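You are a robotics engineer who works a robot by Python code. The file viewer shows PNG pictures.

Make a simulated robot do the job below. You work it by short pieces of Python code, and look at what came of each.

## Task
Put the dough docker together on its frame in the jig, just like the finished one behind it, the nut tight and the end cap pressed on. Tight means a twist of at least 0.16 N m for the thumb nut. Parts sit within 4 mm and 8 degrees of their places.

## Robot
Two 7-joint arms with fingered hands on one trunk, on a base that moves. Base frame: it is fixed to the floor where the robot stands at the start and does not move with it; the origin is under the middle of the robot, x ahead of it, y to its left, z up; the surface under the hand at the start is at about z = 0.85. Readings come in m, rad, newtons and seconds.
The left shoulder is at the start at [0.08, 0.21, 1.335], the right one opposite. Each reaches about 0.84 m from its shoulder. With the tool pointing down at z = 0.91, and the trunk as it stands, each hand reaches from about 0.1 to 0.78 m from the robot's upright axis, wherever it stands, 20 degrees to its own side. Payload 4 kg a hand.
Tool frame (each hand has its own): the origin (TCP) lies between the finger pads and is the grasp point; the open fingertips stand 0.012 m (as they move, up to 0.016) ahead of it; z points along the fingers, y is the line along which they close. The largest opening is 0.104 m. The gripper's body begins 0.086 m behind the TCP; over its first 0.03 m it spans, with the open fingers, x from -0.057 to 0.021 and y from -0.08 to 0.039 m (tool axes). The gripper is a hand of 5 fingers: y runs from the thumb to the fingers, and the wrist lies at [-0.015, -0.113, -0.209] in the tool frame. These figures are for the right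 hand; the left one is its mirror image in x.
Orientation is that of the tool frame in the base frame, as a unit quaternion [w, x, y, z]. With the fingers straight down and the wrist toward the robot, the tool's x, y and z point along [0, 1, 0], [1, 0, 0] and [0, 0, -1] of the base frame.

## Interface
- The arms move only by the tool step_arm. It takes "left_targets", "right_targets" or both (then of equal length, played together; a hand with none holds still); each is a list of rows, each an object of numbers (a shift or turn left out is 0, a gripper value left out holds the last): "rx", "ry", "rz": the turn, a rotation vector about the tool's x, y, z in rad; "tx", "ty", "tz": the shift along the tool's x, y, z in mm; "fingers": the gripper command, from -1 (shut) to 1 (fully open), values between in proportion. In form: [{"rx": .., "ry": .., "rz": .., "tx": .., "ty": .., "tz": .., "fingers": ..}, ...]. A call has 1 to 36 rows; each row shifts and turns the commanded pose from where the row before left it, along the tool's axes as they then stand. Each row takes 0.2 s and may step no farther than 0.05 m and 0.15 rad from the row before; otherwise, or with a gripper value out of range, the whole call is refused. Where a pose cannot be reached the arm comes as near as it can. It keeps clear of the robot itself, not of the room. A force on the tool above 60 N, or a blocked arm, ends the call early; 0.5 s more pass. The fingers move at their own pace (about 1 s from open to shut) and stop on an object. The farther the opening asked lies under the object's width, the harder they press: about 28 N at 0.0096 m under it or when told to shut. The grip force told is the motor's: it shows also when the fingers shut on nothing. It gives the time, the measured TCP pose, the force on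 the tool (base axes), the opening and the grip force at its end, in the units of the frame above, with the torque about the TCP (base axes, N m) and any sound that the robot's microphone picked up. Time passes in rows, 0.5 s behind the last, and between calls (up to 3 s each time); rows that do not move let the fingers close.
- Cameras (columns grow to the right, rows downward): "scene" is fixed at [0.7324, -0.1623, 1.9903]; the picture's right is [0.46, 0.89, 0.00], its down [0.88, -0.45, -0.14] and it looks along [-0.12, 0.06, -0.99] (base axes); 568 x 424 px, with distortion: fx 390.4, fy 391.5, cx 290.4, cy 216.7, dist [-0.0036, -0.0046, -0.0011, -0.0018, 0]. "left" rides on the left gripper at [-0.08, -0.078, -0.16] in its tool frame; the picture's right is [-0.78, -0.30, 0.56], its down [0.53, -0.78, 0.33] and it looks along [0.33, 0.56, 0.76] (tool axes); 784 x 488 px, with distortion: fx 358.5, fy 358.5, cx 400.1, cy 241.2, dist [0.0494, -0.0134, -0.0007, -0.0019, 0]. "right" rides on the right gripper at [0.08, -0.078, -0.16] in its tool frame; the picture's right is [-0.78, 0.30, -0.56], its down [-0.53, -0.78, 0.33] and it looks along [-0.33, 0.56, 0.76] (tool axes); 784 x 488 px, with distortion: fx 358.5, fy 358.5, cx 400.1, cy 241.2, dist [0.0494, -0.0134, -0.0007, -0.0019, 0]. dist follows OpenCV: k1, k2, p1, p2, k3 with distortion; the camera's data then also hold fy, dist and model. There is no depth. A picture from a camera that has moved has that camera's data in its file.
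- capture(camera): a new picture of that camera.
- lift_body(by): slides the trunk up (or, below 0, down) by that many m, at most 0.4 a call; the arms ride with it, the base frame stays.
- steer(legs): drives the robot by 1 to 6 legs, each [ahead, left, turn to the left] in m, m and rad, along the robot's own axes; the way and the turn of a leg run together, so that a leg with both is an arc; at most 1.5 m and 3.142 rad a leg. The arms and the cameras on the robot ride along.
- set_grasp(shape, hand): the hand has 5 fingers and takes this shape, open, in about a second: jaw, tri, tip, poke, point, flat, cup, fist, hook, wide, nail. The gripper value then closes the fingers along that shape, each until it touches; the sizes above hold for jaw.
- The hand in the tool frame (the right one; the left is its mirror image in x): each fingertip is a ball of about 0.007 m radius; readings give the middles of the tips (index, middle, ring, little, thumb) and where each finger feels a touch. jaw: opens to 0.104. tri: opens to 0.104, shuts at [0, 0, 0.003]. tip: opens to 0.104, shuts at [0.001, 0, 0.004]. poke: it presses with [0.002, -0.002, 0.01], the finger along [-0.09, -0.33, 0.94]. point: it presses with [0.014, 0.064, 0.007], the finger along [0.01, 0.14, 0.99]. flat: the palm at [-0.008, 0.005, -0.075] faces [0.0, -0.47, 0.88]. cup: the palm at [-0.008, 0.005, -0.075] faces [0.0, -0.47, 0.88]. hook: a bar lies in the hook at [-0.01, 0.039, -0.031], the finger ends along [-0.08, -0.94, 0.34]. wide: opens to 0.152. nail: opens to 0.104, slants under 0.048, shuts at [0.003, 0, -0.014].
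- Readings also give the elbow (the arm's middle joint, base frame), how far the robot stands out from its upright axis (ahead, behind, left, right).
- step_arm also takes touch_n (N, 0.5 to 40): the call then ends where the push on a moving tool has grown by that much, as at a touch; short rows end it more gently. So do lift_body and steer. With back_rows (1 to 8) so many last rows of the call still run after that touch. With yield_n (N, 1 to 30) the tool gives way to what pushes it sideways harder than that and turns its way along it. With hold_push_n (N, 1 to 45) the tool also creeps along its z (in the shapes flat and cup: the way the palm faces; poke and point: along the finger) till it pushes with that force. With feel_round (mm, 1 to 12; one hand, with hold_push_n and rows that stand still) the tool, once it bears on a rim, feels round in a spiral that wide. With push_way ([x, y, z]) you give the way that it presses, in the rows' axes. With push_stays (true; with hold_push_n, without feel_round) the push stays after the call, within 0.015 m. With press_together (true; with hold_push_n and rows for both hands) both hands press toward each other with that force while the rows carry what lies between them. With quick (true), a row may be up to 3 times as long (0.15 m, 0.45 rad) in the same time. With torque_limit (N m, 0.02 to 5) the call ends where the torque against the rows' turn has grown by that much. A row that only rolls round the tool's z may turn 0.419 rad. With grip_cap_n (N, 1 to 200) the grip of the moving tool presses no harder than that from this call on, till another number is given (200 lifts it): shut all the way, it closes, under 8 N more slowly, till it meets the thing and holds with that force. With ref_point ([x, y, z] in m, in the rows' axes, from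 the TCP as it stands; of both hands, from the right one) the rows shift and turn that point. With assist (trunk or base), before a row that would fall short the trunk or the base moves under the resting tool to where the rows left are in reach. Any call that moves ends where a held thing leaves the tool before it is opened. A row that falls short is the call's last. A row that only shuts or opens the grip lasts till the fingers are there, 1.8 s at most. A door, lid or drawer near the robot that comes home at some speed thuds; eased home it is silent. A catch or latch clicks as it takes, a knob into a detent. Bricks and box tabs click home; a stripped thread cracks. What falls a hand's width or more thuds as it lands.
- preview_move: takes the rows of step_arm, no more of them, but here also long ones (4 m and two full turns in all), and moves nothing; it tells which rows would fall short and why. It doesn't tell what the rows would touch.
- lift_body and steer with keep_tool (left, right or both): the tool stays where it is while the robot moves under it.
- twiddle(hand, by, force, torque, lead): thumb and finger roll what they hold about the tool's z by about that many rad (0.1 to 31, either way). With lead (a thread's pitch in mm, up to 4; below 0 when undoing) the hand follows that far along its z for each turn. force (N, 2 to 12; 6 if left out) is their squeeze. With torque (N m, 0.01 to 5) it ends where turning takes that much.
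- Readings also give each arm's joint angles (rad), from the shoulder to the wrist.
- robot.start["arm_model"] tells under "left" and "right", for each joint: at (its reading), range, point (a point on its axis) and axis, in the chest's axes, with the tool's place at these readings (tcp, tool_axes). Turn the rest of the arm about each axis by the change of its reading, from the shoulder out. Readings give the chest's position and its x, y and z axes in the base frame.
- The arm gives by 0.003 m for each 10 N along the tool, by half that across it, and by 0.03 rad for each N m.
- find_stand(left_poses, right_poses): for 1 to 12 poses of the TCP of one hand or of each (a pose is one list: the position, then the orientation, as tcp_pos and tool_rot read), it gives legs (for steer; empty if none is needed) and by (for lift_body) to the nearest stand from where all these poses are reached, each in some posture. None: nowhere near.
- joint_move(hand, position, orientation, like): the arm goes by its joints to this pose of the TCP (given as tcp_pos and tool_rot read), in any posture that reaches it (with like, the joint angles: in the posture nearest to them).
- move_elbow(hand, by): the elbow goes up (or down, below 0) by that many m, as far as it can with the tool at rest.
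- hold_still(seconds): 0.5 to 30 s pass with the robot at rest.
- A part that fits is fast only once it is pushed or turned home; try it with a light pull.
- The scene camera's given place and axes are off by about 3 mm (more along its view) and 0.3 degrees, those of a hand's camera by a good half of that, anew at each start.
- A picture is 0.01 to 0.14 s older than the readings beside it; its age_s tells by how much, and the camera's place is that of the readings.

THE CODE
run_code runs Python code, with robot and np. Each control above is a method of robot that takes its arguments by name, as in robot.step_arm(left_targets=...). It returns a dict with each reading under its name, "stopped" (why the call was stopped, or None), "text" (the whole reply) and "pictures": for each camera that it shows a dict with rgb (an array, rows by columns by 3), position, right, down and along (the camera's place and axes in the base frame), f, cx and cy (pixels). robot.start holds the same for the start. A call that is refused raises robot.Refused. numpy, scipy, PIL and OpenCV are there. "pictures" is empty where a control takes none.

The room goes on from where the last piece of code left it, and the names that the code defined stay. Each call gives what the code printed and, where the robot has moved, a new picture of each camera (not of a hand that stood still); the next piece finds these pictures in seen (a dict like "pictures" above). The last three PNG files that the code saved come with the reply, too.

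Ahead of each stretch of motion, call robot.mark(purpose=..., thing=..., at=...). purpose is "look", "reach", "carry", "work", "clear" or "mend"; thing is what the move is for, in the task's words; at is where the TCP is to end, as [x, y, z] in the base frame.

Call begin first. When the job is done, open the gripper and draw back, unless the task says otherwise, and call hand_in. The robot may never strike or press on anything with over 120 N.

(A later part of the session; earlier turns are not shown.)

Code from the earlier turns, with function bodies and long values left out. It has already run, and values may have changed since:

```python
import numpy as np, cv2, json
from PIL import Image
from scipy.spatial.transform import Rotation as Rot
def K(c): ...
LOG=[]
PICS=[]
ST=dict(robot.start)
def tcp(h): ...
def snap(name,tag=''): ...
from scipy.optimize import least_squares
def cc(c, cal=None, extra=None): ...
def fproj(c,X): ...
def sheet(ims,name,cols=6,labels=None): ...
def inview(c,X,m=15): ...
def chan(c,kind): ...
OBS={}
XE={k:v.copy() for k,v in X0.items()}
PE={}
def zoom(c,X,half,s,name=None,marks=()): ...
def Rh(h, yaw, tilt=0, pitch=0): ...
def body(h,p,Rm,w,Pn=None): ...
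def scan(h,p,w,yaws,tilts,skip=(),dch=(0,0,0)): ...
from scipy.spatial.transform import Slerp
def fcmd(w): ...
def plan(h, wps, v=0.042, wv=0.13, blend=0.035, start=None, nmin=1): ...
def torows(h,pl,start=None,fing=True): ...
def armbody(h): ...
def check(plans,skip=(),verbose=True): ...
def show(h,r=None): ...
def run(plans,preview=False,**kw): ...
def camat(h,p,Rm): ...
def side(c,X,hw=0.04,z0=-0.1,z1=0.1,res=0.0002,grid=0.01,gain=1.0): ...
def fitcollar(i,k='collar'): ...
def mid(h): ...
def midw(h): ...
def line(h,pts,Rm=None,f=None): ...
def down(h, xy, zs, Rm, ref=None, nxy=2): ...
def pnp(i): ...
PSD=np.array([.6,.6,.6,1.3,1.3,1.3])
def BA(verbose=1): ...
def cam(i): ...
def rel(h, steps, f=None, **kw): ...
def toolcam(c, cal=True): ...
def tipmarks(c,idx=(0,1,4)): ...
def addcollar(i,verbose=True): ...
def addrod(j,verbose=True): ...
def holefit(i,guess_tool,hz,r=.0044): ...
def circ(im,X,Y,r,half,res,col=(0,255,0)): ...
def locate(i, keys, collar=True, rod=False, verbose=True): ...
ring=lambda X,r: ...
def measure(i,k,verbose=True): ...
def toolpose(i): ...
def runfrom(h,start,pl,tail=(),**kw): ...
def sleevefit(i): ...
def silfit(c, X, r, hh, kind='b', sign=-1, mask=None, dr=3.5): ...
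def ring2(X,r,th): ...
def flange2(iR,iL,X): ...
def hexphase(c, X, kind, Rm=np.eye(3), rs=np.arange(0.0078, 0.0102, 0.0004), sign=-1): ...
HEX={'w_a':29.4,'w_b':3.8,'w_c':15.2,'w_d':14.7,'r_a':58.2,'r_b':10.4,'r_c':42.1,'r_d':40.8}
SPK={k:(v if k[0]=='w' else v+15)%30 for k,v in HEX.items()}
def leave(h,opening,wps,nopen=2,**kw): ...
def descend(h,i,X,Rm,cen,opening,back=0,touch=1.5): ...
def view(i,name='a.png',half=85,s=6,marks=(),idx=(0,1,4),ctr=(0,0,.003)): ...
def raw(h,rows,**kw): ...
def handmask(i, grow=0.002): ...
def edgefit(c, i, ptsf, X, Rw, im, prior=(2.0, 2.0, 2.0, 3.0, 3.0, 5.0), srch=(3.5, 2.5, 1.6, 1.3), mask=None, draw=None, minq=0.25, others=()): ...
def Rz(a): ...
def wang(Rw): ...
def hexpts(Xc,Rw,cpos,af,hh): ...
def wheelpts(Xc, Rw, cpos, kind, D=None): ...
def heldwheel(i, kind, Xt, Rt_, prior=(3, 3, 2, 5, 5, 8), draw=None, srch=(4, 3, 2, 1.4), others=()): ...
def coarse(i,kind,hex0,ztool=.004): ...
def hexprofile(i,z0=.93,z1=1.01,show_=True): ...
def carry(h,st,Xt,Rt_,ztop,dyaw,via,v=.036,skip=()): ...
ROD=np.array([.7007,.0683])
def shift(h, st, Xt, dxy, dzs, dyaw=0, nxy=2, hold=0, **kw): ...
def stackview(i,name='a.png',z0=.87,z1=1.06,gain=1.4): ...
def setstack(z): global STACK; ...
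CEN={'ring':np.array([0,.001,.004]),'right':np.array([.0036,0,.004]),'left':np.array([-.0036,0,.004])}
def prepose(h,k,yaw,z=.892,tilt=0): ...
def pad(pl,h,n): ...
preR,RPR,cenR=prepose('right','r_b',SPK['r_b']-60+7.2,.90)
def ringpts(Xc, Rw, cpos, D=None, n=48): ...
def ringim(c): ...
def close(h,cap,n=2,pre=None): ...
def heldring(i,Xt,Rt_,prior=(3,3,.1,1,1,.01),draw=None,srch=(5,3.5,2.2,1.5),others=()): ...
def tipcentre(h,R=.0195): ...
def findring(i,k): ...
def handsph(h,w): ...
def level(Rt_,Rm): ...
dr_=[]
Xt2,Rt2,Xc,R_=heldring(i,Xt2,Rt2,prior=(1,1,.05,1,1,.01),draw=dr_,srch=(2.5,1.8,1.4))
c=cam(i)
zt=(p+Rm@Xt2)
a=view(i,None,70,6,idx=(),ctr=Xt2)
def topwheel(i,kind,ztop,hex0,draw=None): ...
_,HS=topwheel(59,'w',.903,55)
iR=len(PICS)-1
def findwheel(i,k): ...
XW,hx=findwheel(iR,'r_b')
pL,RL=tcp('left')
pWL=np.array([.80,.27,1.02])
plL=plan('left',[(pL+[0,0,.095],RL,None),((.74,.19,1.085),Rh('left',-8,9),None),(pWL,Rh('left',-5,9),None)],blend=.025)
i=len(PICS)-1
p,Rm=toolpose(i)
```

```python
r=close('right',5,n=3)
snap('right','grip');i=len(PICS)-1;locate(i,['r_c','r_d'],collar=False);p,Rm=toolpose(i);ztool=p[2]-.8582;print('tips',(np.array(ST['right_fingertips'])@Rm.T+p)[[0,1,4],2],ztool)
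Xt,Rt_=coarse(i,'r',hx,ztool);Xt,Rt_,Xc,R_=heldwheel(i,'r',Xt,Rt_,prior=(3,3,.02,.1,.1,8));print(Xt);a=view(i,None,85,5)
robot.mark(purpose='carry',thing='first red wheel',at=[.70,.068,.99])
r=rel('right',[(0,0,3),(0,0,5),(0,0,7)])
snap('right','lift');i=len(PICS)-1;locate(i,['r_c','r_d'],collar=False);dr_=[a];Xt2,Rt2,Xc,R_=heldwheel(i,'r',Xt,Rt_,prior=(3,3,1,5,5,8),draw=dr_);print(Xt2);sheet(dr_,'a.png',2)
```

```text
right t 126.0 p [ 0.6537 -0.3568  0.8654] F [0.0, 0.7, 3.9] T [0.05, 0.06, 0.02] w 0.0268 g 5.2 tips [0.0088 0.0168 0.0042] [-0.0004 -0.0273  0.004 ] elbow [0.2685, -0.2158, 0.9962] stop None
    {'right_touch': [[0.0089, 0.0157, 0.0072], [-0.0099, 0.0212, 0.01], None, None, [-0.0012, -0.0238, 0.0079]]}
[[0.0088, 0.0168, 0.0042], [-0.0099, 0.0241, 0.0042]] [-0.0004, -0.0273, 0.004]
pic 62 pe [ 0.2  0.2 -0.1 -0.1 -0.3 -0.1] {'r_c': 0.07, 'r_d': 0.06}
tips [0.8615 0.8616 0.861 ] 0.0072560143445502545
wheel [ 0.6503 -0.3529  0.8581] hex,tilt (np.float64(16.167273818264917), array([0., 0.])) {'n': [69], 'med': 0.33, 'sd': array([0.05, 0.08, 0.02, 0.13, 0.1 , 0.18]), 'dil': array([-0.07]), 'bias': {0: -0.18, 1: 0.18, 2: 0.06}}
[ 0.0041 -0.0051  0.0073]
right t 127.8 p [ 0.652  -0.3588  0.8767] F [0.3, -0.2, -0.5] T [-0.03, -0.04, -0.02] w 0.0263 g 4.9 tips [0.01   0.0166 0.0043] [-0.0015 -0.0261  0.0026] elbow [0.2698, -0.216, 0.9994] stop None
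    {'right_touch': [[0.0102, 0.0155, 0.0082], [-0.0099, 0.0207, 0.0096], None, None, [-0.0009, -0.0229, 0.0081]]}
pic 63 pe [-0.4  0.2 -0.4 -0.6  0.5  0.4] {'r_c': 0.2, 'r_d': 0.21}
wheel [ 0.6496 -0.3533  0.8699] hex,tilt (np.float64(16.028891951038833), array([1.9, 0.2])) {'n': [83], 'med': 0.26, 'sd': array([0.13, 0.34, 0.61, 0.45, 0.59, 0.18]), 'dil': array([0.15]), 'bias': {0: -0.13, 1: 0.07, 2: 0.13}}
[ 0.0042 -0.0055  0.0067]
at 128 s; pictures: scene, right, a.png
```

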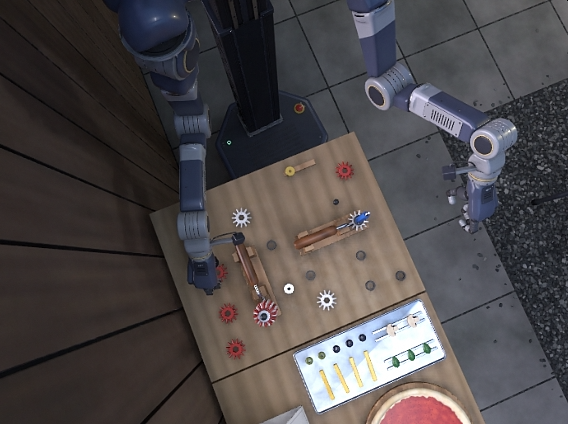

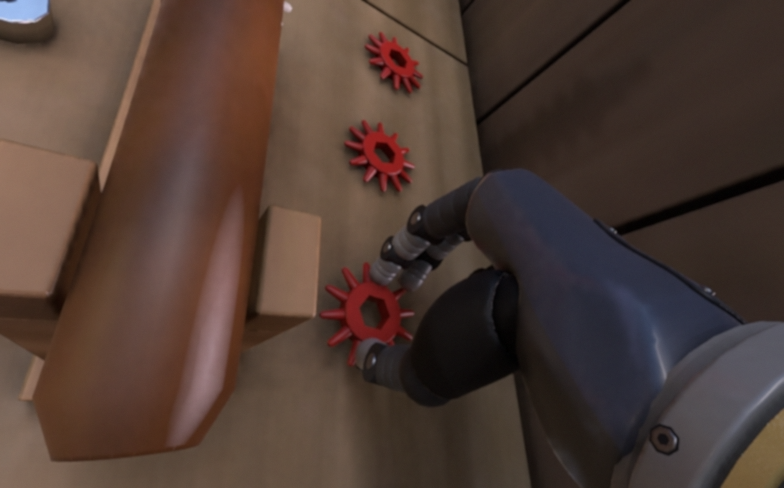

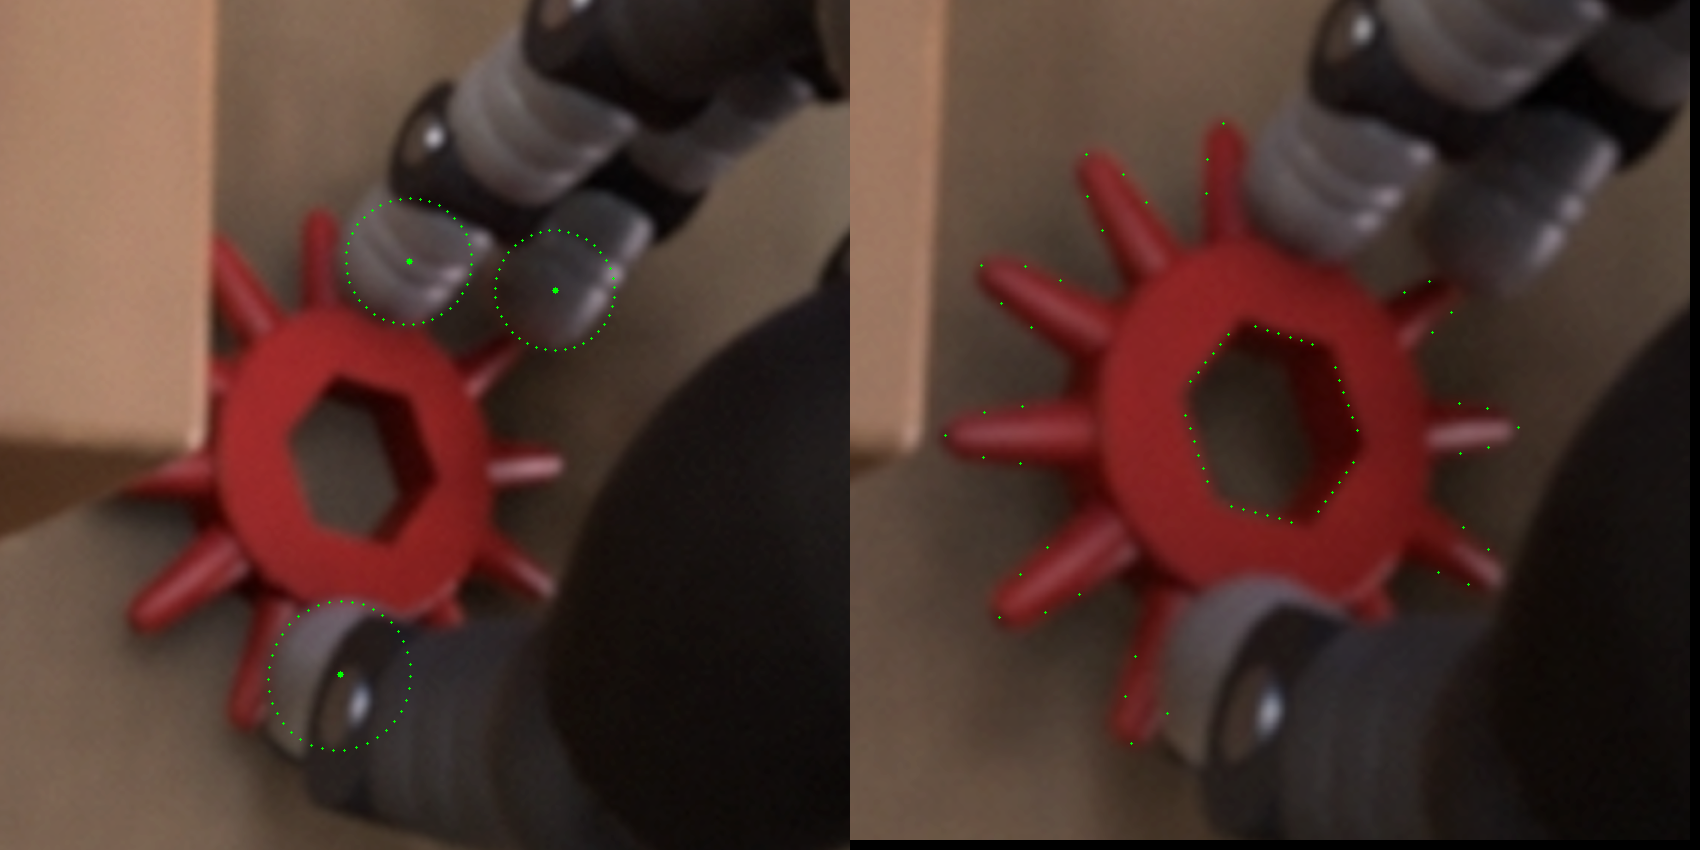

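```python
Xt,Rt_,Xc,R_=heldwheel(i,'r',Xt+[0,0,.0003],Rt_,prior=(3,3,.02,.1,.1,8));st=toolpose(i);p=st[0]
r=carry('right',st,Xt,st[1].T@Rz(wang(R_)[0]),1.068,(HS-wang(R_)[0]),[(p+[0,0,.11],0),((.645,-.27,1.06),.3),((.65,-.06,1.10),.85)])
snap('right','over');iR=len(PICS)-1;locate(iR,['cap','r_a','s7','s3'],collar=False)
dr_=[];Xt2,Rt2,Xc,R_=heldwheel(iR,'r',Xt,Rt_,prior=(3,3,.02,3,3,8),draw=dr_);print(Xt2,'need',(ROD-Xc[:2])*1e3,HS-wang(R_)[0]);sheet(dr_,'a.png')
```

```text
wheel [ 0.6496 -0.3538  0.869 ] hex,tilt (np.float64(16.22693835589782), array([0.1, 0. ])) {'n': [83], 'med': 0.28, 'sd': array([0.05, 0.07, 0.02, 0.42, 0.11, 0.18]), 'dil': array([0.21]), 'bias': {0: -0.14, 1: -0.16, 2: 0.18}}
clearance {'right': (np.float64(0.016), 'rod', 'tip', 17)} ik 0.0002 rows 18
right t 132.4 p [0.7069 0.0663 1.0746] F [0.7, -0.2, 0.1] T [0.01, -0.01, -0.03] w 0.0267 g 5.1 tips [0.01   0.0166 0.0043] [-0.0015 -0.0261  0.0026] elbow [0.4695, -0.1691, 1.093] stop None
    {'right_touch': [[0.0092, 0.016, 0.0095], [-0.0097, 0.0209, 0.0111], None, None, [-0.0017, -0.0244, 0.0091]]}
pic 64 pe [-0.7  0.3 -1.1  1.7  1.1  0.1] {'cap': 0.06, 's7': 0.41, 's3': 8.92}
wheel [0.7011 0.0696 1.0679] hex,tilt (np.float64(54.49360675726101), array([ 1.1, -2.2])) {'n': [81], 'med': 0.28, 'sd': array([0.07, 0.05, 0.02, 0.41, 0.45, 0.16]), 'dil': array([-0.25]), 'bias': {0: -0.07, 1: 0.05, 2: -0.09}}
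[ 0.0042 -0.0053  0.0076] need [-0.3858 -1.3   ] 0.3178910060686633
at 132 s; pictures: scene, right, a.png
```

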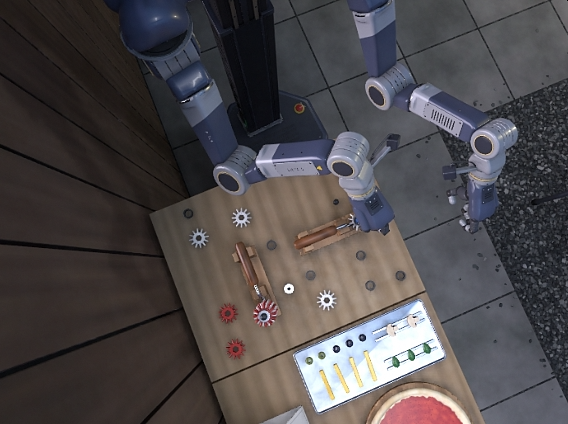

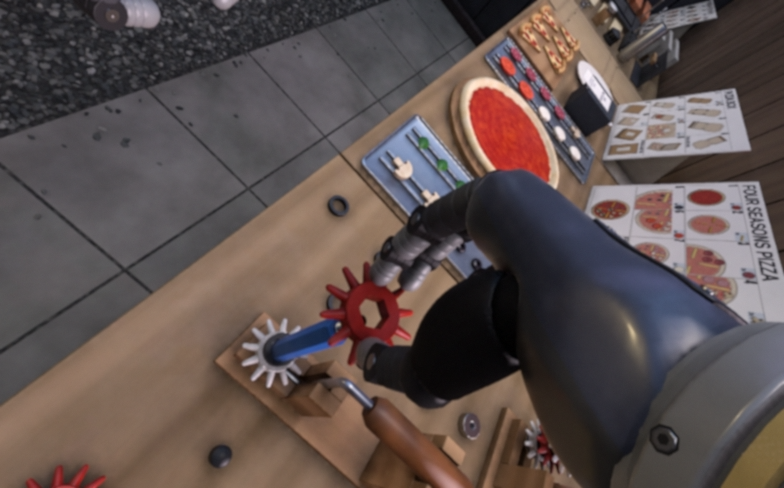

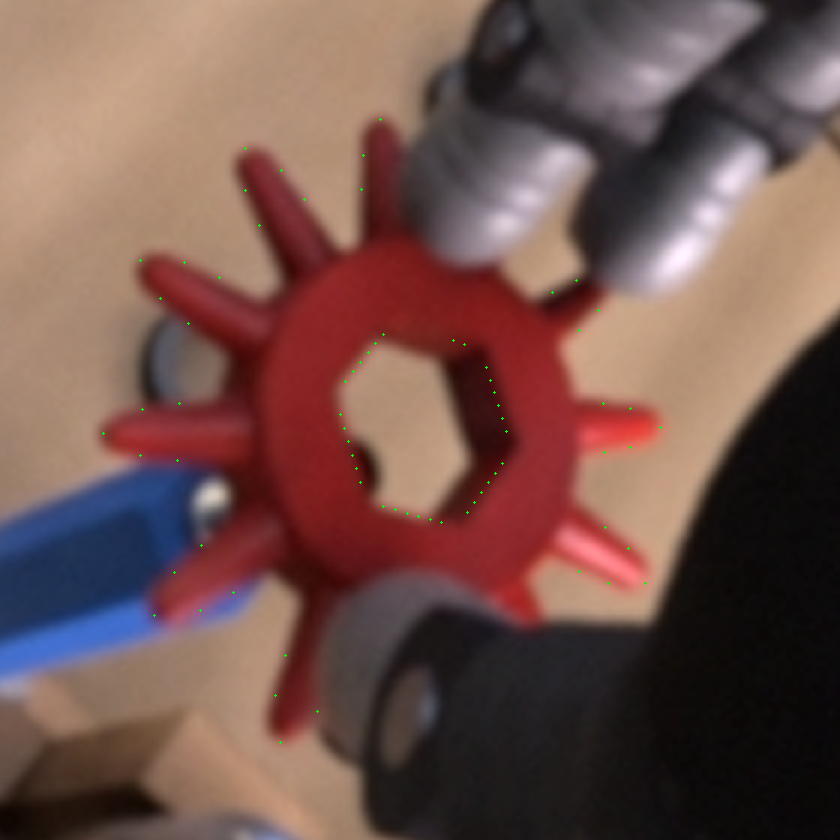

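```python
import inspect
print(tcp('right'),tcp('left'))
print(iR,Xt2,Xc,HS)
```

```text
(array([0.7069, 0.0663, 1.0746]), array([[-0.1914,  0.9814,  0.0138],
       [ 0.9815,  0.1914,  0.0042],
       [ 0.0015,  0.0143, -0.9999]])) (array([0.8   , 0.2705, 1.02  ]), array([[ 0.0839,  0.9964, -0.0139],
       [ 0.9832, -0.0851, -0.1617],
       [-0.1623, -0.0001, -0.9867]]))
64 [ 0.0042 -0.0053  0.0076] [0.7011 0.0696 1.0679] 54.811497763329676
at 132 s; pictures: none, as the robot has not moved
```

```python
h='right'
shift(h,toolpose(iR),Xt2,np.array(ROD)-Xc[:2],[4,8,12,7,3],HS-54.5)
iR=snap('right','r_b over hex');print(iR)
locate(iR,['cap','s7','s3','s5','s6','w_d'],collar=False)
dr=[];Xt2,Rt2,Xc,Rw=heldwheel(iR,'r',Xt2,Rt2,prior=(1,1,1,2,2,3),draw=dr)
print('need',(np.array(ROD)-Xc[:2])*1e3,HS-wang(Rw)[0],Xt2)
Image.fromarray(dr[0]).save('a.png')
```

```text
right t 133.7 p [0.7064 0.0645 1.0417] F [-1.0, 0.6, -0.9] T [0.02, 0.01, 0.02] w 0.0267 g 5.3 tips [0.01   0.0166 0.0043] [-0.0015 -0.0261  0.0026] elbow [0.4577, -0.1809, 1.0766] stop None
    {'right_touch': [[0.011, 0.0152, 0.0097], [-0.01, 0.0209, 0.0107], None, None, [-0.0013, -0.0253, 0.01]]}
{'position': array([0.6111, 0.126 , 1.2004]), 'right': array([ 0.4376, -0.7027,  0.5611]), 'down': array([-0.6502, -0.6783, -0.3424]), 'along': array([ 0.6211, -0.215 , -0.7537]), 'f': 358.5, 'cx': 400.1, 'cy': 241.2, 'fy': 358.5, 'dist': array([ 0.0494, -0.0134, -0.0007, -0.0019,  0.    ]), 'model': 'radial', 'age_s': 0.133, 'rgb': array([[[ 68,  65,  70],
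        [ 70,  67,  71],
        [ 70,  69,  71],
        ...,
        [ 52,  41,  40],
        [ 51,  42,  40],
        [ 49,  41,  37]],

       [[ 70,  67,  72],
        [ 71,  68,  73],
        [ 72,  70,  73],
        ...,
        [ 48,  38,  36],
        [ 48,  39,  36],
        [ 48,  41,  37]],

       [[ 71,  69,  73],
        [ 72,  70,  74],
        [ 74,  72,  75],
        ...,
        [ 48,  39,  36],
        [ 50,  41,  38],
        [ 49,  42,  38]],

       ...,

       [[111,  87,  74],
        [110,  88,  74],
        [108,  86,  71],
        ...,
        [ 43,  40,  34],
        [ 45,  43,  39],
        [ 46,  44,  41]],

       [[110,  87,  74],
        [109,  87,  73],
        [106,  85,  70],
        ...,
        [ 44,  42,  38],
        [ 47,  44,  41],
        [ 48,  46,  43]],

       [[108,  86,  73],
        [108,  86,  73],
        [108,  86,  72],
        ...,
        [ 47,  44,  41],
        [ 48,  45,  41],
        [ 49,  46,  43]]], shape=(488, 784, 3), dtype=uint8), 'name': 'right', 'tag': 'r_b over hex', 'tcp': array([0.7064, 0.0645, 1.0417]), 'Rt': array([[-0.1984,  0.9801,  0.011 ],
       [ 0.9801,  0.1984,  0.0039],
       [ 0.0017,  0.0115, -0.9999]]), 'tips': array([[ 0.01  ,  0.0166,  0.0043],
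       [-0.008 ,  0.0236,  0.0038],
       [-0.0247, -0.0063, -0.064 ],
       [-0.0358, -0.0063, -0.0686],
       [-0.0015, -0.0261,  0.0026]])}
Traceback (most recent call last):
  File "code84", line 4, in <module>
    locate(iR,['cap','s7','s3','s5','s6','w_d'],collar=False)
    ~~~~~~^^^^^^^^^^^^^^^^^^^^^^^^^^^^^^^^^^^^^^^^^^^^^^^^^^^
  File "code35", line 6, in locate
    if inview(PICS[i],XE[k],22):measure(i,k,False)
              ~~~~^^^
TypeError: list indices must be integers or slices, not dict
at 134 s; pictures: scene, right
```

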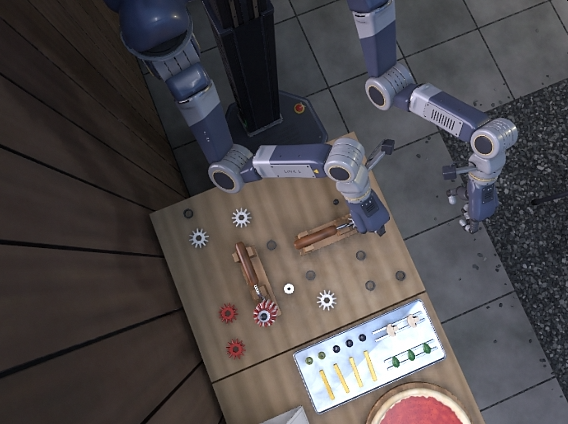

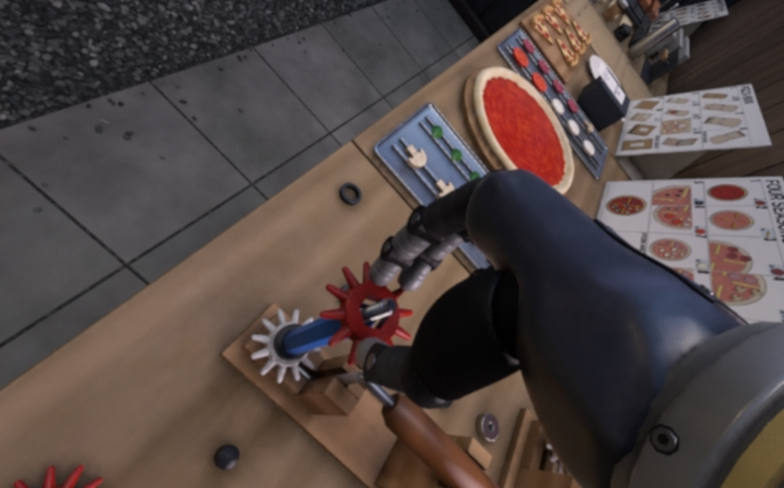

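```python
def sn(name,tag=''):
    snap(name,tag);return len(PICS)-1
iR=len(PICS)-1;print(iR,PICS[iR]['tag'])
locate(iR,['cap','s7','nut'],collar=False)
dr=[];Xt2,Rt2,Xc,Rw=heldwheel(iR,'r',Xt2,Rt2,prior=(1,1,1,2,2,3),draw=dr)
print('need',(np.array(ROD)-Xc[:2])*1e3,HS-wang(Rw)[0],Xt2)
Image.fromarray(dr[0]).save('a.png')
c=cam(iR)
mk=[np.array([np.r_[ROD,z] for z in np.arange(.92,1.0521,.004)]),ring(np.r_[ROD,1.052],.004)]
zoom(c,np.r_[ROD,1.01],70,7,'b.png',marks=mk);
topwheel(iR,'w',.902,HS)
```

```text
65 r_b over hex
pic 65 pe [-0.  -0.3 -0.7 -0.8  0.2 -0.7] {'cap': 0.04, 's7': 0.32, 'nut': 0.07}
wheel [0.6999 0.0675 1.0345] hex,tilt (np.float64(55.05476373577117), array([ 1.8, -2. ])) {'n': [79], 'med': 0.37, 'sd': array([0.28, 0.19, 0.58, 0.44, 0.5 , 0.16]), 'dil': array([-0.16]), 'bias': {0: 0.07, 1: -0.01, 2: -0.13}}
need [0.8009 0.8371] -0.24326597244149184 [ 0.0042 -0.0052  0.0075]
top wheel [0.7005 0.068  0.901 ] (np.float64(54.78643955117758), array([-0. , -0.1])) [57] 0.23
at 134 s; pictures: a.png, b.png
```

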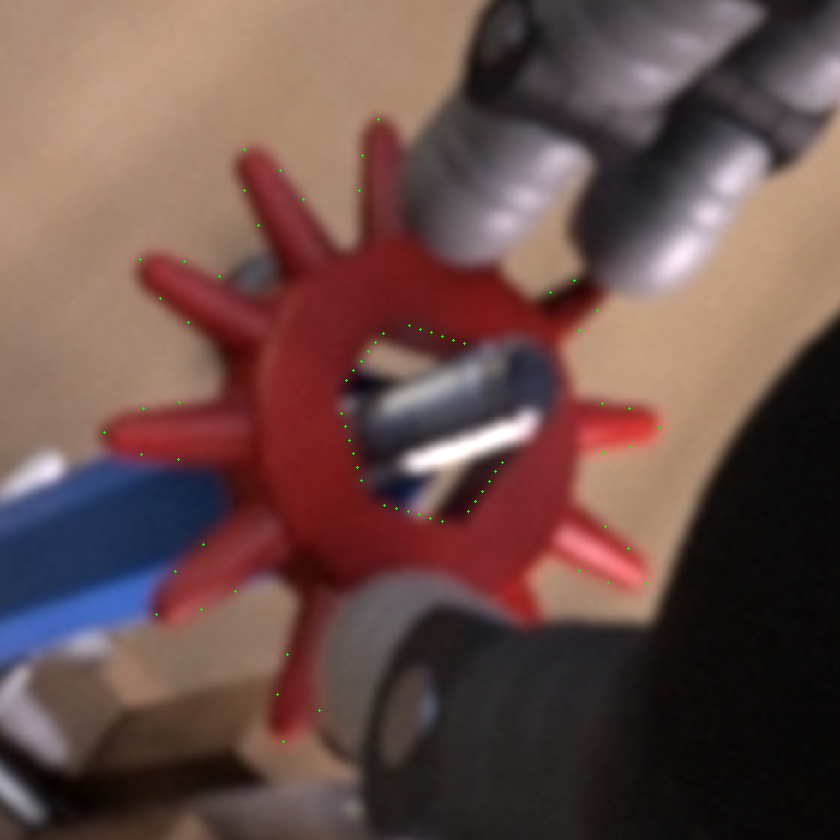

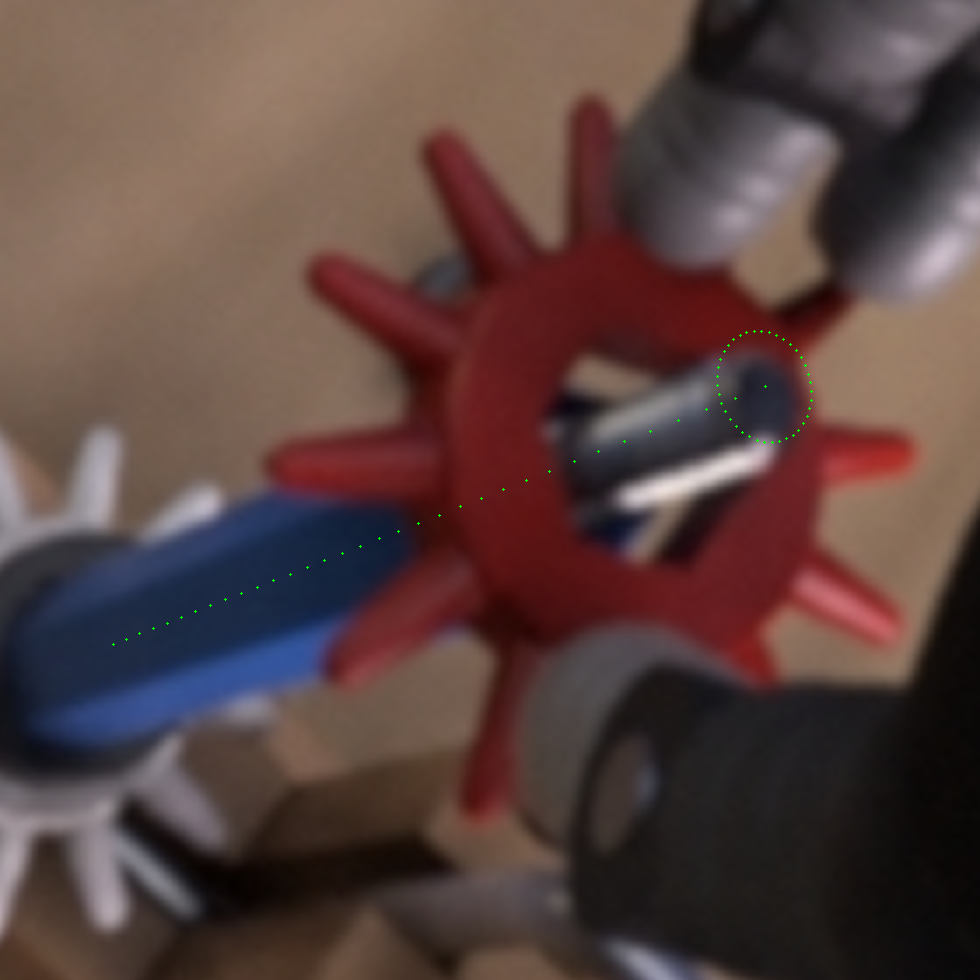

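```python
h='right'
r=shift(h,toolpose(iR),Xt2,[.0005,.0005],[.3,.8,.8,1,1,1.2,1.5,2,3]+[5]*8,0,nxy=1,touch_n=2.5)
iR=sn('right','r_b on hex');view(iR,'a.png',half=100,s=4,idx=None);
```

```text
right t 137.5 p [0.7072 0.0661 0.9904] F [0.1, 0.6, 0.6] T [-0.03, -0.04, 0.03] w 0.0269 g 4.7 tips [0.01   0.0166 0.0043] [ 0.0004 -0.026   0.0025] elbow [0.4301, -0.1831, 1.0549] stop None
    {'right_touch': [[0.0095, 0.016, 0.0109], [-0.01, 0.0206, 0.0108], None, None, [-0.0007, -0.026, 0.0103]]}
at 138 s; pictures: scene, right, a.png
```

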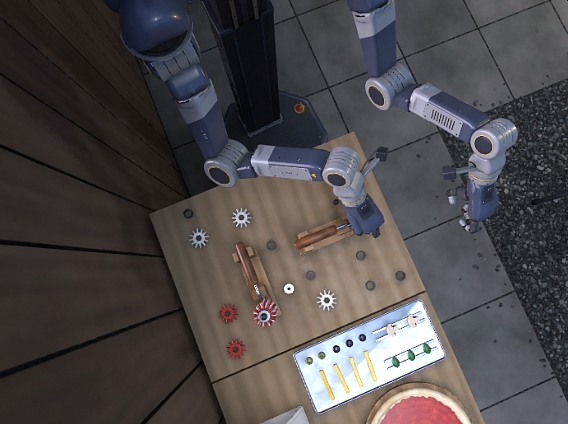

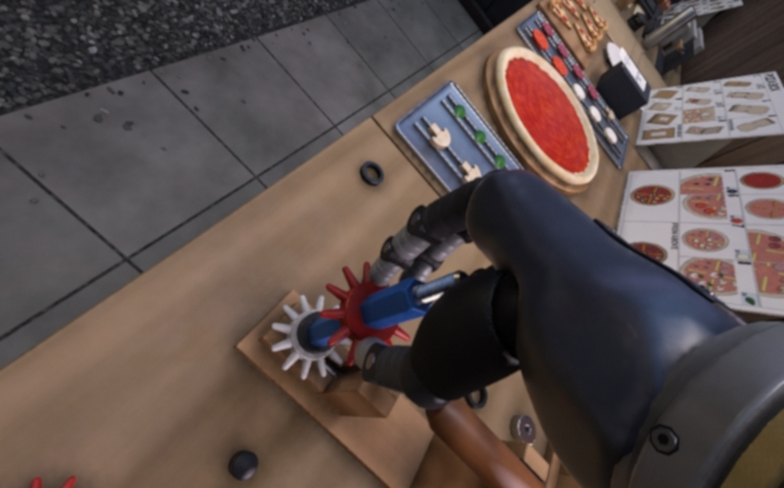

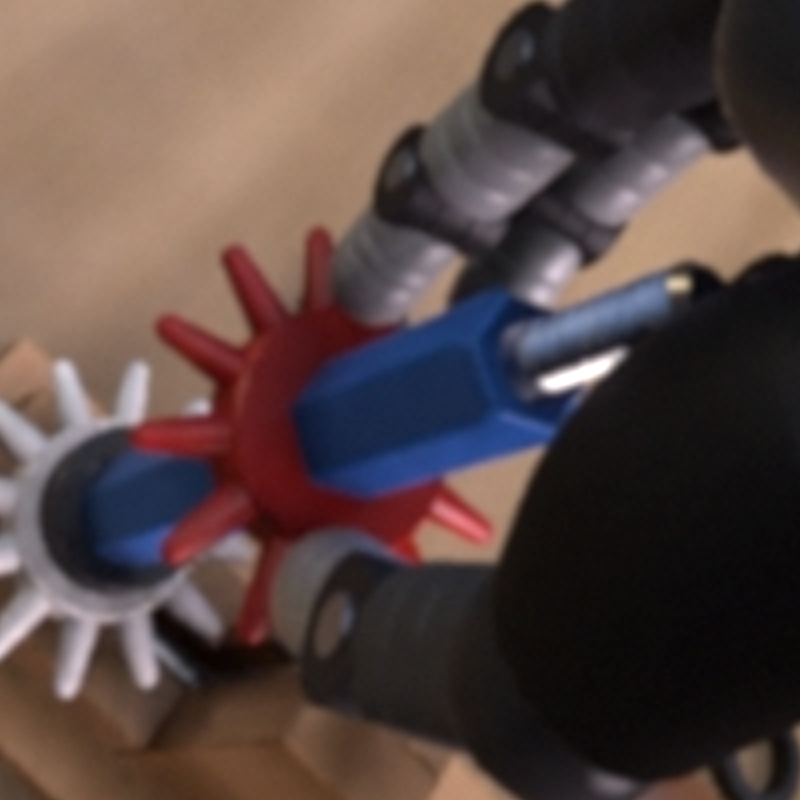

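```python
h='right'
robot.mark(purpose='clear',thing='first red spiked wheel',at=[.707,.066,1.10])
raw(h,[dict(fingers=fcmd(.075))])
iR=sn('right','r_b released');view(iR,'a.png',half=100,s=4,idx=None)
print(ST['left_fingertips'],SPK,HEX)
setstack(.92)
pR,RR,cR=prepose('right','w_b',SPK['w_b']+7.2)
scan('right',pR,.076,[-19,11],[0])
cenL=np.array([-.0025,0,-.015])
for yw in (-15,-5,5,15):
    RL=Rh('left',yw,9,0);pL=np.r_[XE['s7'][:2],.8575]-RL@cenL;print(pL);scan('left',pL,.04,[yw],[9,15])
```

```text
right t 138.6 p [0.7072 0.0662 0.9903] F [0.4, -0.5, 0.0] T [0.0, -0.02, 0.02] w 0.074 g 0.0 tips [0.009  0.0435 0.0045] [ 0.0002 -0.0461  0.0031] elbow [0.4301, -0.1831, 1.0549] stop None
[[-0.0004, 0.0272, -0.0139], [0.01, -0.0026, -0.0461], [0.0252, -0.0085, -0.056], [0.0356, -0.0075, -0.062], [-0.0006, -0.028, -0.0147]] {'w_a': 29.4, 'w_b': 3.8, 'w_c': 15.2, 'w_d': 14.7, 'r_a': 13.200000000000003, 'r_b': 25.4, 'r_c': 27.1, 'r_d': 25.799999999999997} {'w_a': 29.4, 'w_b': 3.8, 'w_c': 15.2, 'w_d': 14.7, 'r_a': 58.2, 'r_b': 10.4, 'r_c': 42.1, 'r_d': 40.8}
r t 0  -19:e2.1/21 11:e2.1/24
[0.8966 0.1122 0.8423]
l t 9  -15:X5/25
l t 15  -15:X10/24
[0.8966 0.1122 0.8423]
l t 9  -5:e0.1/25
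l t 15  -5:e0.1/24
[0.8966 0.1122 0.8423]
l t 9  5:e0.2/25
l t 15  5:e0.3/24
[0.8965 0.1122 0.8423]
l t 9  15:e0.3/25
l t 15  15:e0.3/24
at 139 s; pictures: scene, right, a.png
```

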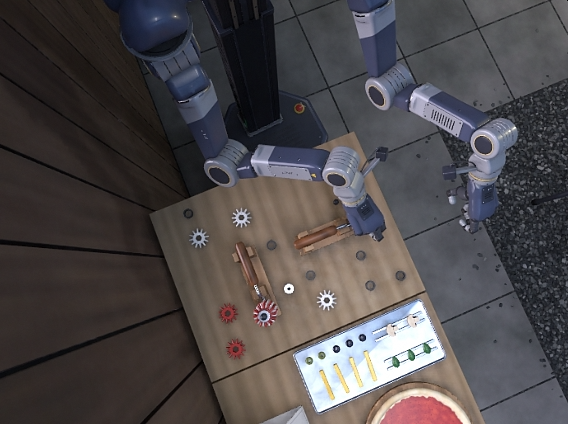

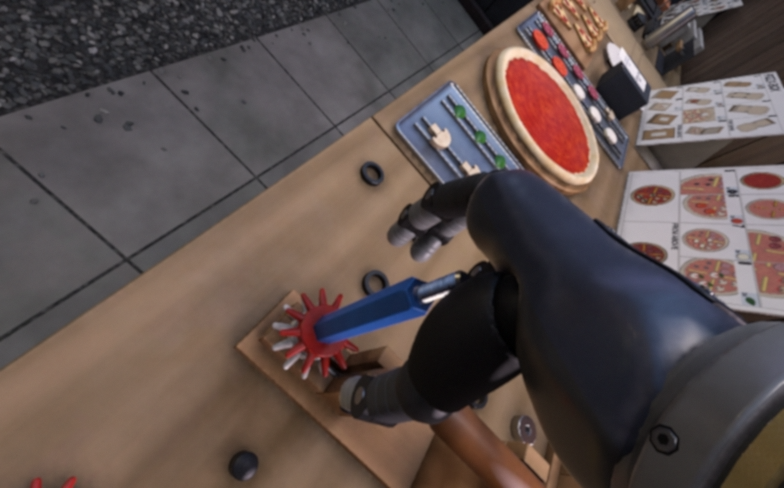

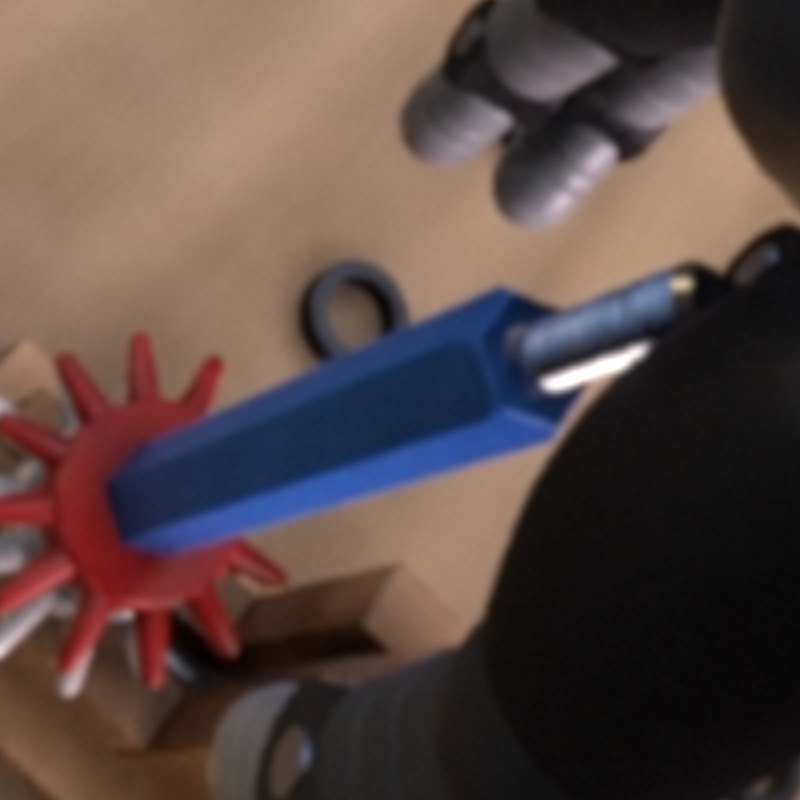

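```python
def descend2(h,i,X,Rm,cen,opening,zc=.8576,touch=2.5,**kw):
    st=toolpose(i);m0=st[0]+st[1]@cen
    zs=list(np.arange(m0[2]-.005,zc+.0065,-.005))+[zc+.004,zc+.002,zc+.0008]+list(zc-np.arange(.0002,.0045,.001))
    sl=Slerp([0,1],Rot.from_matrix([st[1],Rm]));pl=[]
    for k,z in enumerate(zs):
        a=min(1,(k+1)/3);R_=sl(a).as_matrix();pl.append((np.r_[m0[:2]*(1-a)+np.array(X[:2])*a,z]-R_@cen,R_,fcmd(opening)))
    return runfrom(h,st,pl,touch_n=touch,**kw)
CN={'left':np.array([-.0025,0,-.015]),'right':np.array([.0025,0,-.015])}
def ringpre(h,k,yaw,tilt=9,z=.888):
    Rm=Rh(h,yaw,tilt,0);return np.r_[XE[k][:2],z]-Rm@CN[h],Rm
locate(iR,['cap','s7','s5','nut'],collar=False);_,HS=topwheel(iR,'r',.919,HS)
p0,R0=tcp('right')
plR=plan('right',[(p0+[0,0,.115],R0,.075),(np.array([.60,-.10,1.09]),RR,.076),(pR+[0,0,.09],RR,.076),(pR,RR,.076)],v=.04,blend=.03)
pL,RL=ringpre('left','s7',8)
plL=plan('left',[(pL+[-.01,.02,.06],RL,.038),(pL,RL,.038)],v=.03,blend=.03)
plL=pad(plL,'left',len(plR)-len(plL))
print(len(plR),len(plL))
check({'right':plR,'left':plL},skip=('core',));check({'right':plR[4:],'left':plL[4:]})
run({'right':plR,'left':plL},preview=True)
```

```text
pic 67 pe [ -2.7 -15.6  14.6  17.5  -2.2  -0.7] {'cap': 0.34, 's7': 5.6, 's5': 5.18, 'nut': 15.19}
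top wheel [0.7012 0.0697 0.9207] (np.float64(50.14154976955643), array([-0.1,  0. ])) [19] 0.51
17 17
clearance {'right': (np.float64(0.017), 'rod', 'hand', 0), 'left': (np.float64(0.049), 'rod', 'fore', 16)} ik 0.0 rows 17
clearance {'right': (np.float64(0.024), 'mhandle', 'hand', 11), 'left': (np.float64(0.049), 'rod', 'fore', 12)} ik 0.0 rows 13
every row is in reach
left fingertips at the last pose, as now bent (base frame): [[0.922, 0.116, 0.887], [0.89, 0.127, 0.918], [0.883, 0.143, 0.925], [0.881, 0.155, 0.929], [0.868, 0.109, 0.888]]
right fingertips at the last pose, as now bent (base frame): [[0.578, -0.211, 0.892], [0.582, -0.229, 0.892], [0.534, -0.254, 0.951], [0.535, -0.266, 0.957], [0.492, -0.237, 0.892]]
at 139 s; pictures: scene
```

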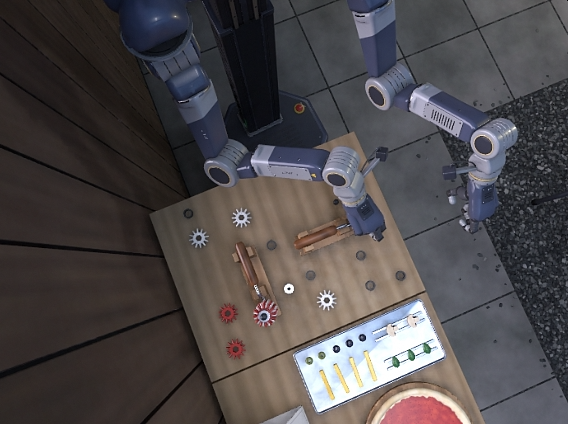

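```python
import itertools
def loc(i,keys,verbose=True):
    # robust camera pose: the largest set of landmarks that agrees with the reading
    for kk in [kk for kk in OBS if kk[0]==i]:del OBS[kk]
    PE.pop(i,None);ks=[]
    for k in keys:
        if inview(PICS[i],XE[k],22):
            try:measure(i,k,False)
            except Exception as e:continue
            if (i,k) in OBS:
                if np.linalg.norm(fproj(cc(PICS[i]),XE[k])-OBS[(i,k)])<7:ks.append(k)
                else:del OBS[(i,k)]
    def fit(ks):
        f=lambda e:np.concatenate([(fproj(cc(PICS[i],extra=e*1e-3),np.array([XE[k] for k in ks]))-np.array([OBS[(i,k)] for k in ks])).ravel()/.2,e/PSD])
        o=least_squares(f,np.zeros(6));return o.x,(o.fun**2).sum(),o.fun[:-6].reshape(-1,2)*.2
    if not ks:print('no landmarks');return
    cur=list(ks)
    while True:
        x,c2,res=fit(cur)
        if len(cur)<=1 or (c2<6+5*len(cur) and np.abs(res).max()<.6):break
        cur=min(([k for k in cur if k!=d] for d in cur),key=lambda s:fit(s)[1])
    PE[i]=x*1e-3
    for k in ks:
        if k not in cur:del OBS[(i,k)]
    if verbose:print('pic',i,'pe',x.round(1),'chi2',round(c2,1),{k:float(np.abs(e).max().round(2)) for k,e in zip(cur,res)},'dropped',[k for k in ks if k not in cur])
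LM=[k for k in XE if k not in('w_a','s4','r_b','wash2','collar','rod','sleeve')];print(LM,PSD)
loc(iR,['cap','s7','s5','nut']);_,HS=topwheel(iR,'r',.919,54.8)
robot.mark(purpose='reach',thing='second spacer ring (left hand) and second white spiked wheel (right hand)',at=[float(v) for v in pL])
run({'right':plR,'left':plL},grip_cap_n=12)
iL=sn('left','s7 pre');iR=sn('right','w_b pre')
```

```text
['w_b', 'w_c', 'w_d', 'r_a', 'r_c', 'r_d', 's1', 's2', 's3', 's5', 's6', 's7', 'nut', 'cap', 'wash1', 'sleeve_top', 'sleeve_bot', 'rod_top', 'modelcap', 'h_end', 'h_start', 'bend', 'mh_end', 'mh_start', 'wash2b', 'o1', 'o2', 'o3', 'o4', 'sl_top', 'sl_fl'] [0.6 0.6 0.6 1.3 1.3 1.3]
pic 67 pe [-0.6  0.2 -0.5  0.5  0.9 -2.3] chi2 7.1 {'s7': 0.15, 'nut': 0.16} dropped []
top wheel [0.7015 0.0681 0.9177] (np.float64(54.73711740170347), array([ 0.2, -0.8])) [60] 0.17
right t 143.1 p [ 0.5372 -0.2274  0.8948] F [-0.1, -0.1, -0.4] T [0.01, 0.05, 0.02] w 0.0751 g 0.1 tips [0.009  0.0435 0.0045] [ 0.0002 -0.0461  0.0031] elbow [0.1829, -0.1116, 1.0084] stop None
   off [ 0.3  0.8 -1.2] mm [0.16 0.08 0.12] deg
left t 143.1 p [0.8967 0.1124 0.8725] F [0.4, -0.2, -0.1] T [0.0, -0.03, 0.01] w 0.0385 g 0.0 tips [-0.0004  0.0272 -0.0139] [-0.002  -0.0271 -0.0147] elbow [0.4814, 0.201, 1.1078] stop None
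   off [ 0.1  0.2 -0.3] mm [ 0.05 -0.02 -0.02] deg
    {"left joints allow a turn about the tool's z of": [0.698, -0.524], "right joints allow a turn about the tool's z of": [2.094, -3.84]}
at 143 s; pictures: scene, right, left
```

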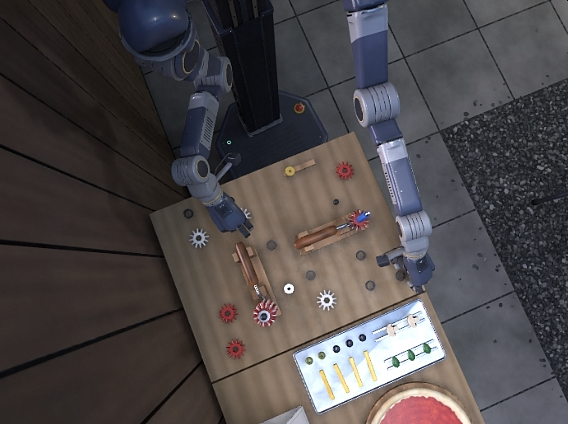

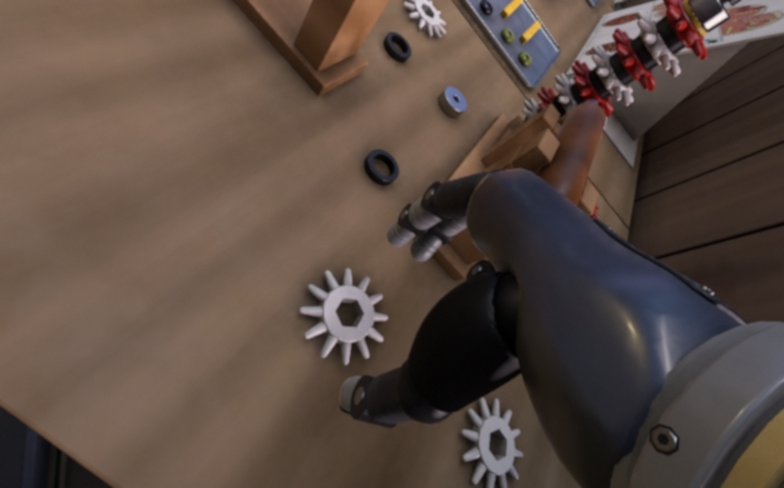

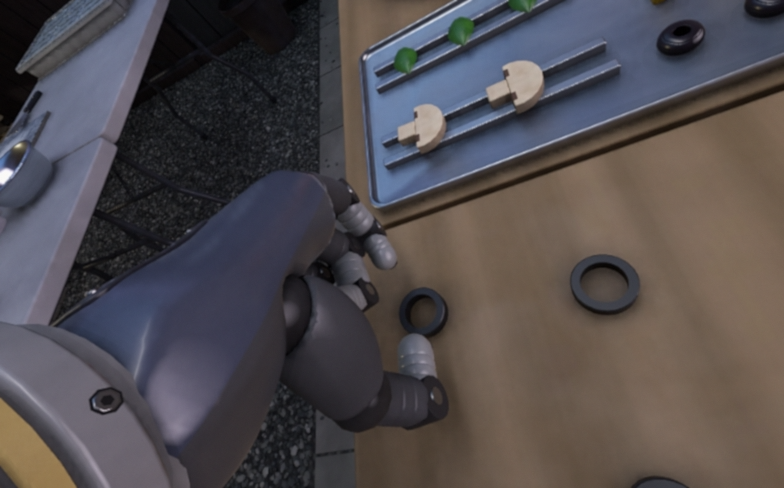

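```python
loc(iL,['s7','s6','o1','o2','o3']);XL=findring(iL,'s7');print(XE['s7'])
p,Rm=toolpose(iL);print('cen now',p+Rm@CN['left'])
loc(iR,['w_b','w_c','s2','s3','nut','w_d']);XW,hx=findwheel(iR,'w_b')
p,Rm=toolpose(iR);print('cen now',p+Rm@CEN['right'],XW)
zoom(cam(iL),XL,50,7,'a.png',marks=[ring(XL,.0136),ring(XL,.0098)]);
```

```text
pic 68 pe [-0.3  0.1 -0.5  0.2  0.4  1.3] chi2 2.6 {'s6': 0.08, 'o1': 0.1} dropped ['s7']
s7 [0.8966 0.1122 0.8585] 0.19 [74]
[0.8966 0.1121 0.8536]
cen now [0.8949 0.111  0.8892]
pic 69 pe [ 0.1  2.3 -0.4  2.2 -0.2 -1. ] chi2 19.9 {'w_b': 0.12, 'w_c': 0.03, 's2': 0.05, 's3': 0.13, 'nut': 0.11} dropped []
w_b [-0.0022  0.3638 -0.0015] 3.712546909298021 [108] 0.29
cen now [ 0.5366 -0.2257  0.8908] [ 0.5362 -0.2239  0.8582]
at 143 s; pictures: a.png
```

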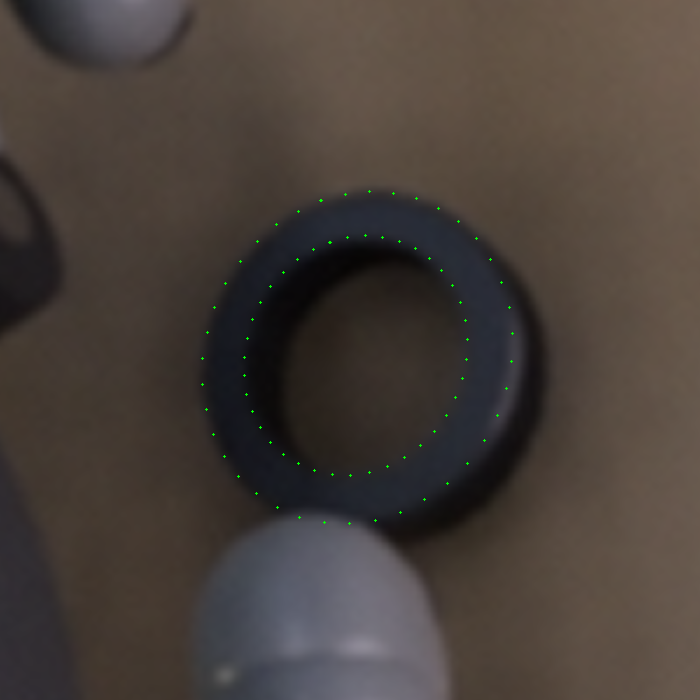

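```python
def ringgrab(h,i,X,Rm):
    r=descend2(h,i,X,Rm,CN[h],.038)
    p,R_=tcp(h);print('tip z',(p+R_@np.array(ST[h+'_fingertips'])[[0,4]].T.T[0])[2].round(4),(p+R_@np.array(ST[h+'_fingertips'][4]))[2].round(4),LOG[-1].get(h+'_touch'))
    if not r['stopped']:print('no touch');return
    raw(h,[dict(fingers=-1),{},{}],grip_cap_n=5,hold_push_n=3)
    for _ in range(2):
        if ST[h+'_grip_force']>3.5:break
        raw(h,[{}],hold_push_n=3)
    j=sn(h,'ring gripped');return j
robot.mark(purpose='reach',thing='second spacer ring',at=[.8966,.1122,.8425])
iL=ringgrab('left',iL,XL,RL)
if iL:view(iL,'a.png',half=70,s=6,idx=(0,4),ctr=(0,0,-.012));
```

```text
left t 145.6 p [0.8982 0.113  0.8436] F [0.5, 0.8, 0.4] T [-0.02, 0.02, 0.02] w 0.0375 g 0.0 tips [ 0.0002  0.0257 -0.0135] [-0.0008 -0.0271 -0.0156] elbow [0.4859, 0.1964, 1.1201] stop stopped in row 10 (left hand): the force on the tool changed by as much as was asked; the commanded pose now lies on the row's line, as far along as the tool got
    {'left_touch': [None, None, None, None, [0.0025, -0.0289, -0.0071]]}
tip z 0.8569 0.8591 [None, None, None, None, [0.0025, -0.0289, -0.0071]]
left t 147.7 p [0.8985 0.1125 0.8433] F [0.0, -0.8, 3.0] T [0.03, 0.01, -0.01] w 0.0215 g 5.4 tips [-0.0029  0.0185 -0.0147] [-0.0028 -0.0191 -0.0149] elbow [0.4913, 0.1962, 1.1202] stop None
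    {'left_touch': [[-0.0015, 0.0131, -0.0122], None, None, None, [-0.002, -0.0137, -0.0129]]}
at 148 s; pictures: scene, left, a.png
```

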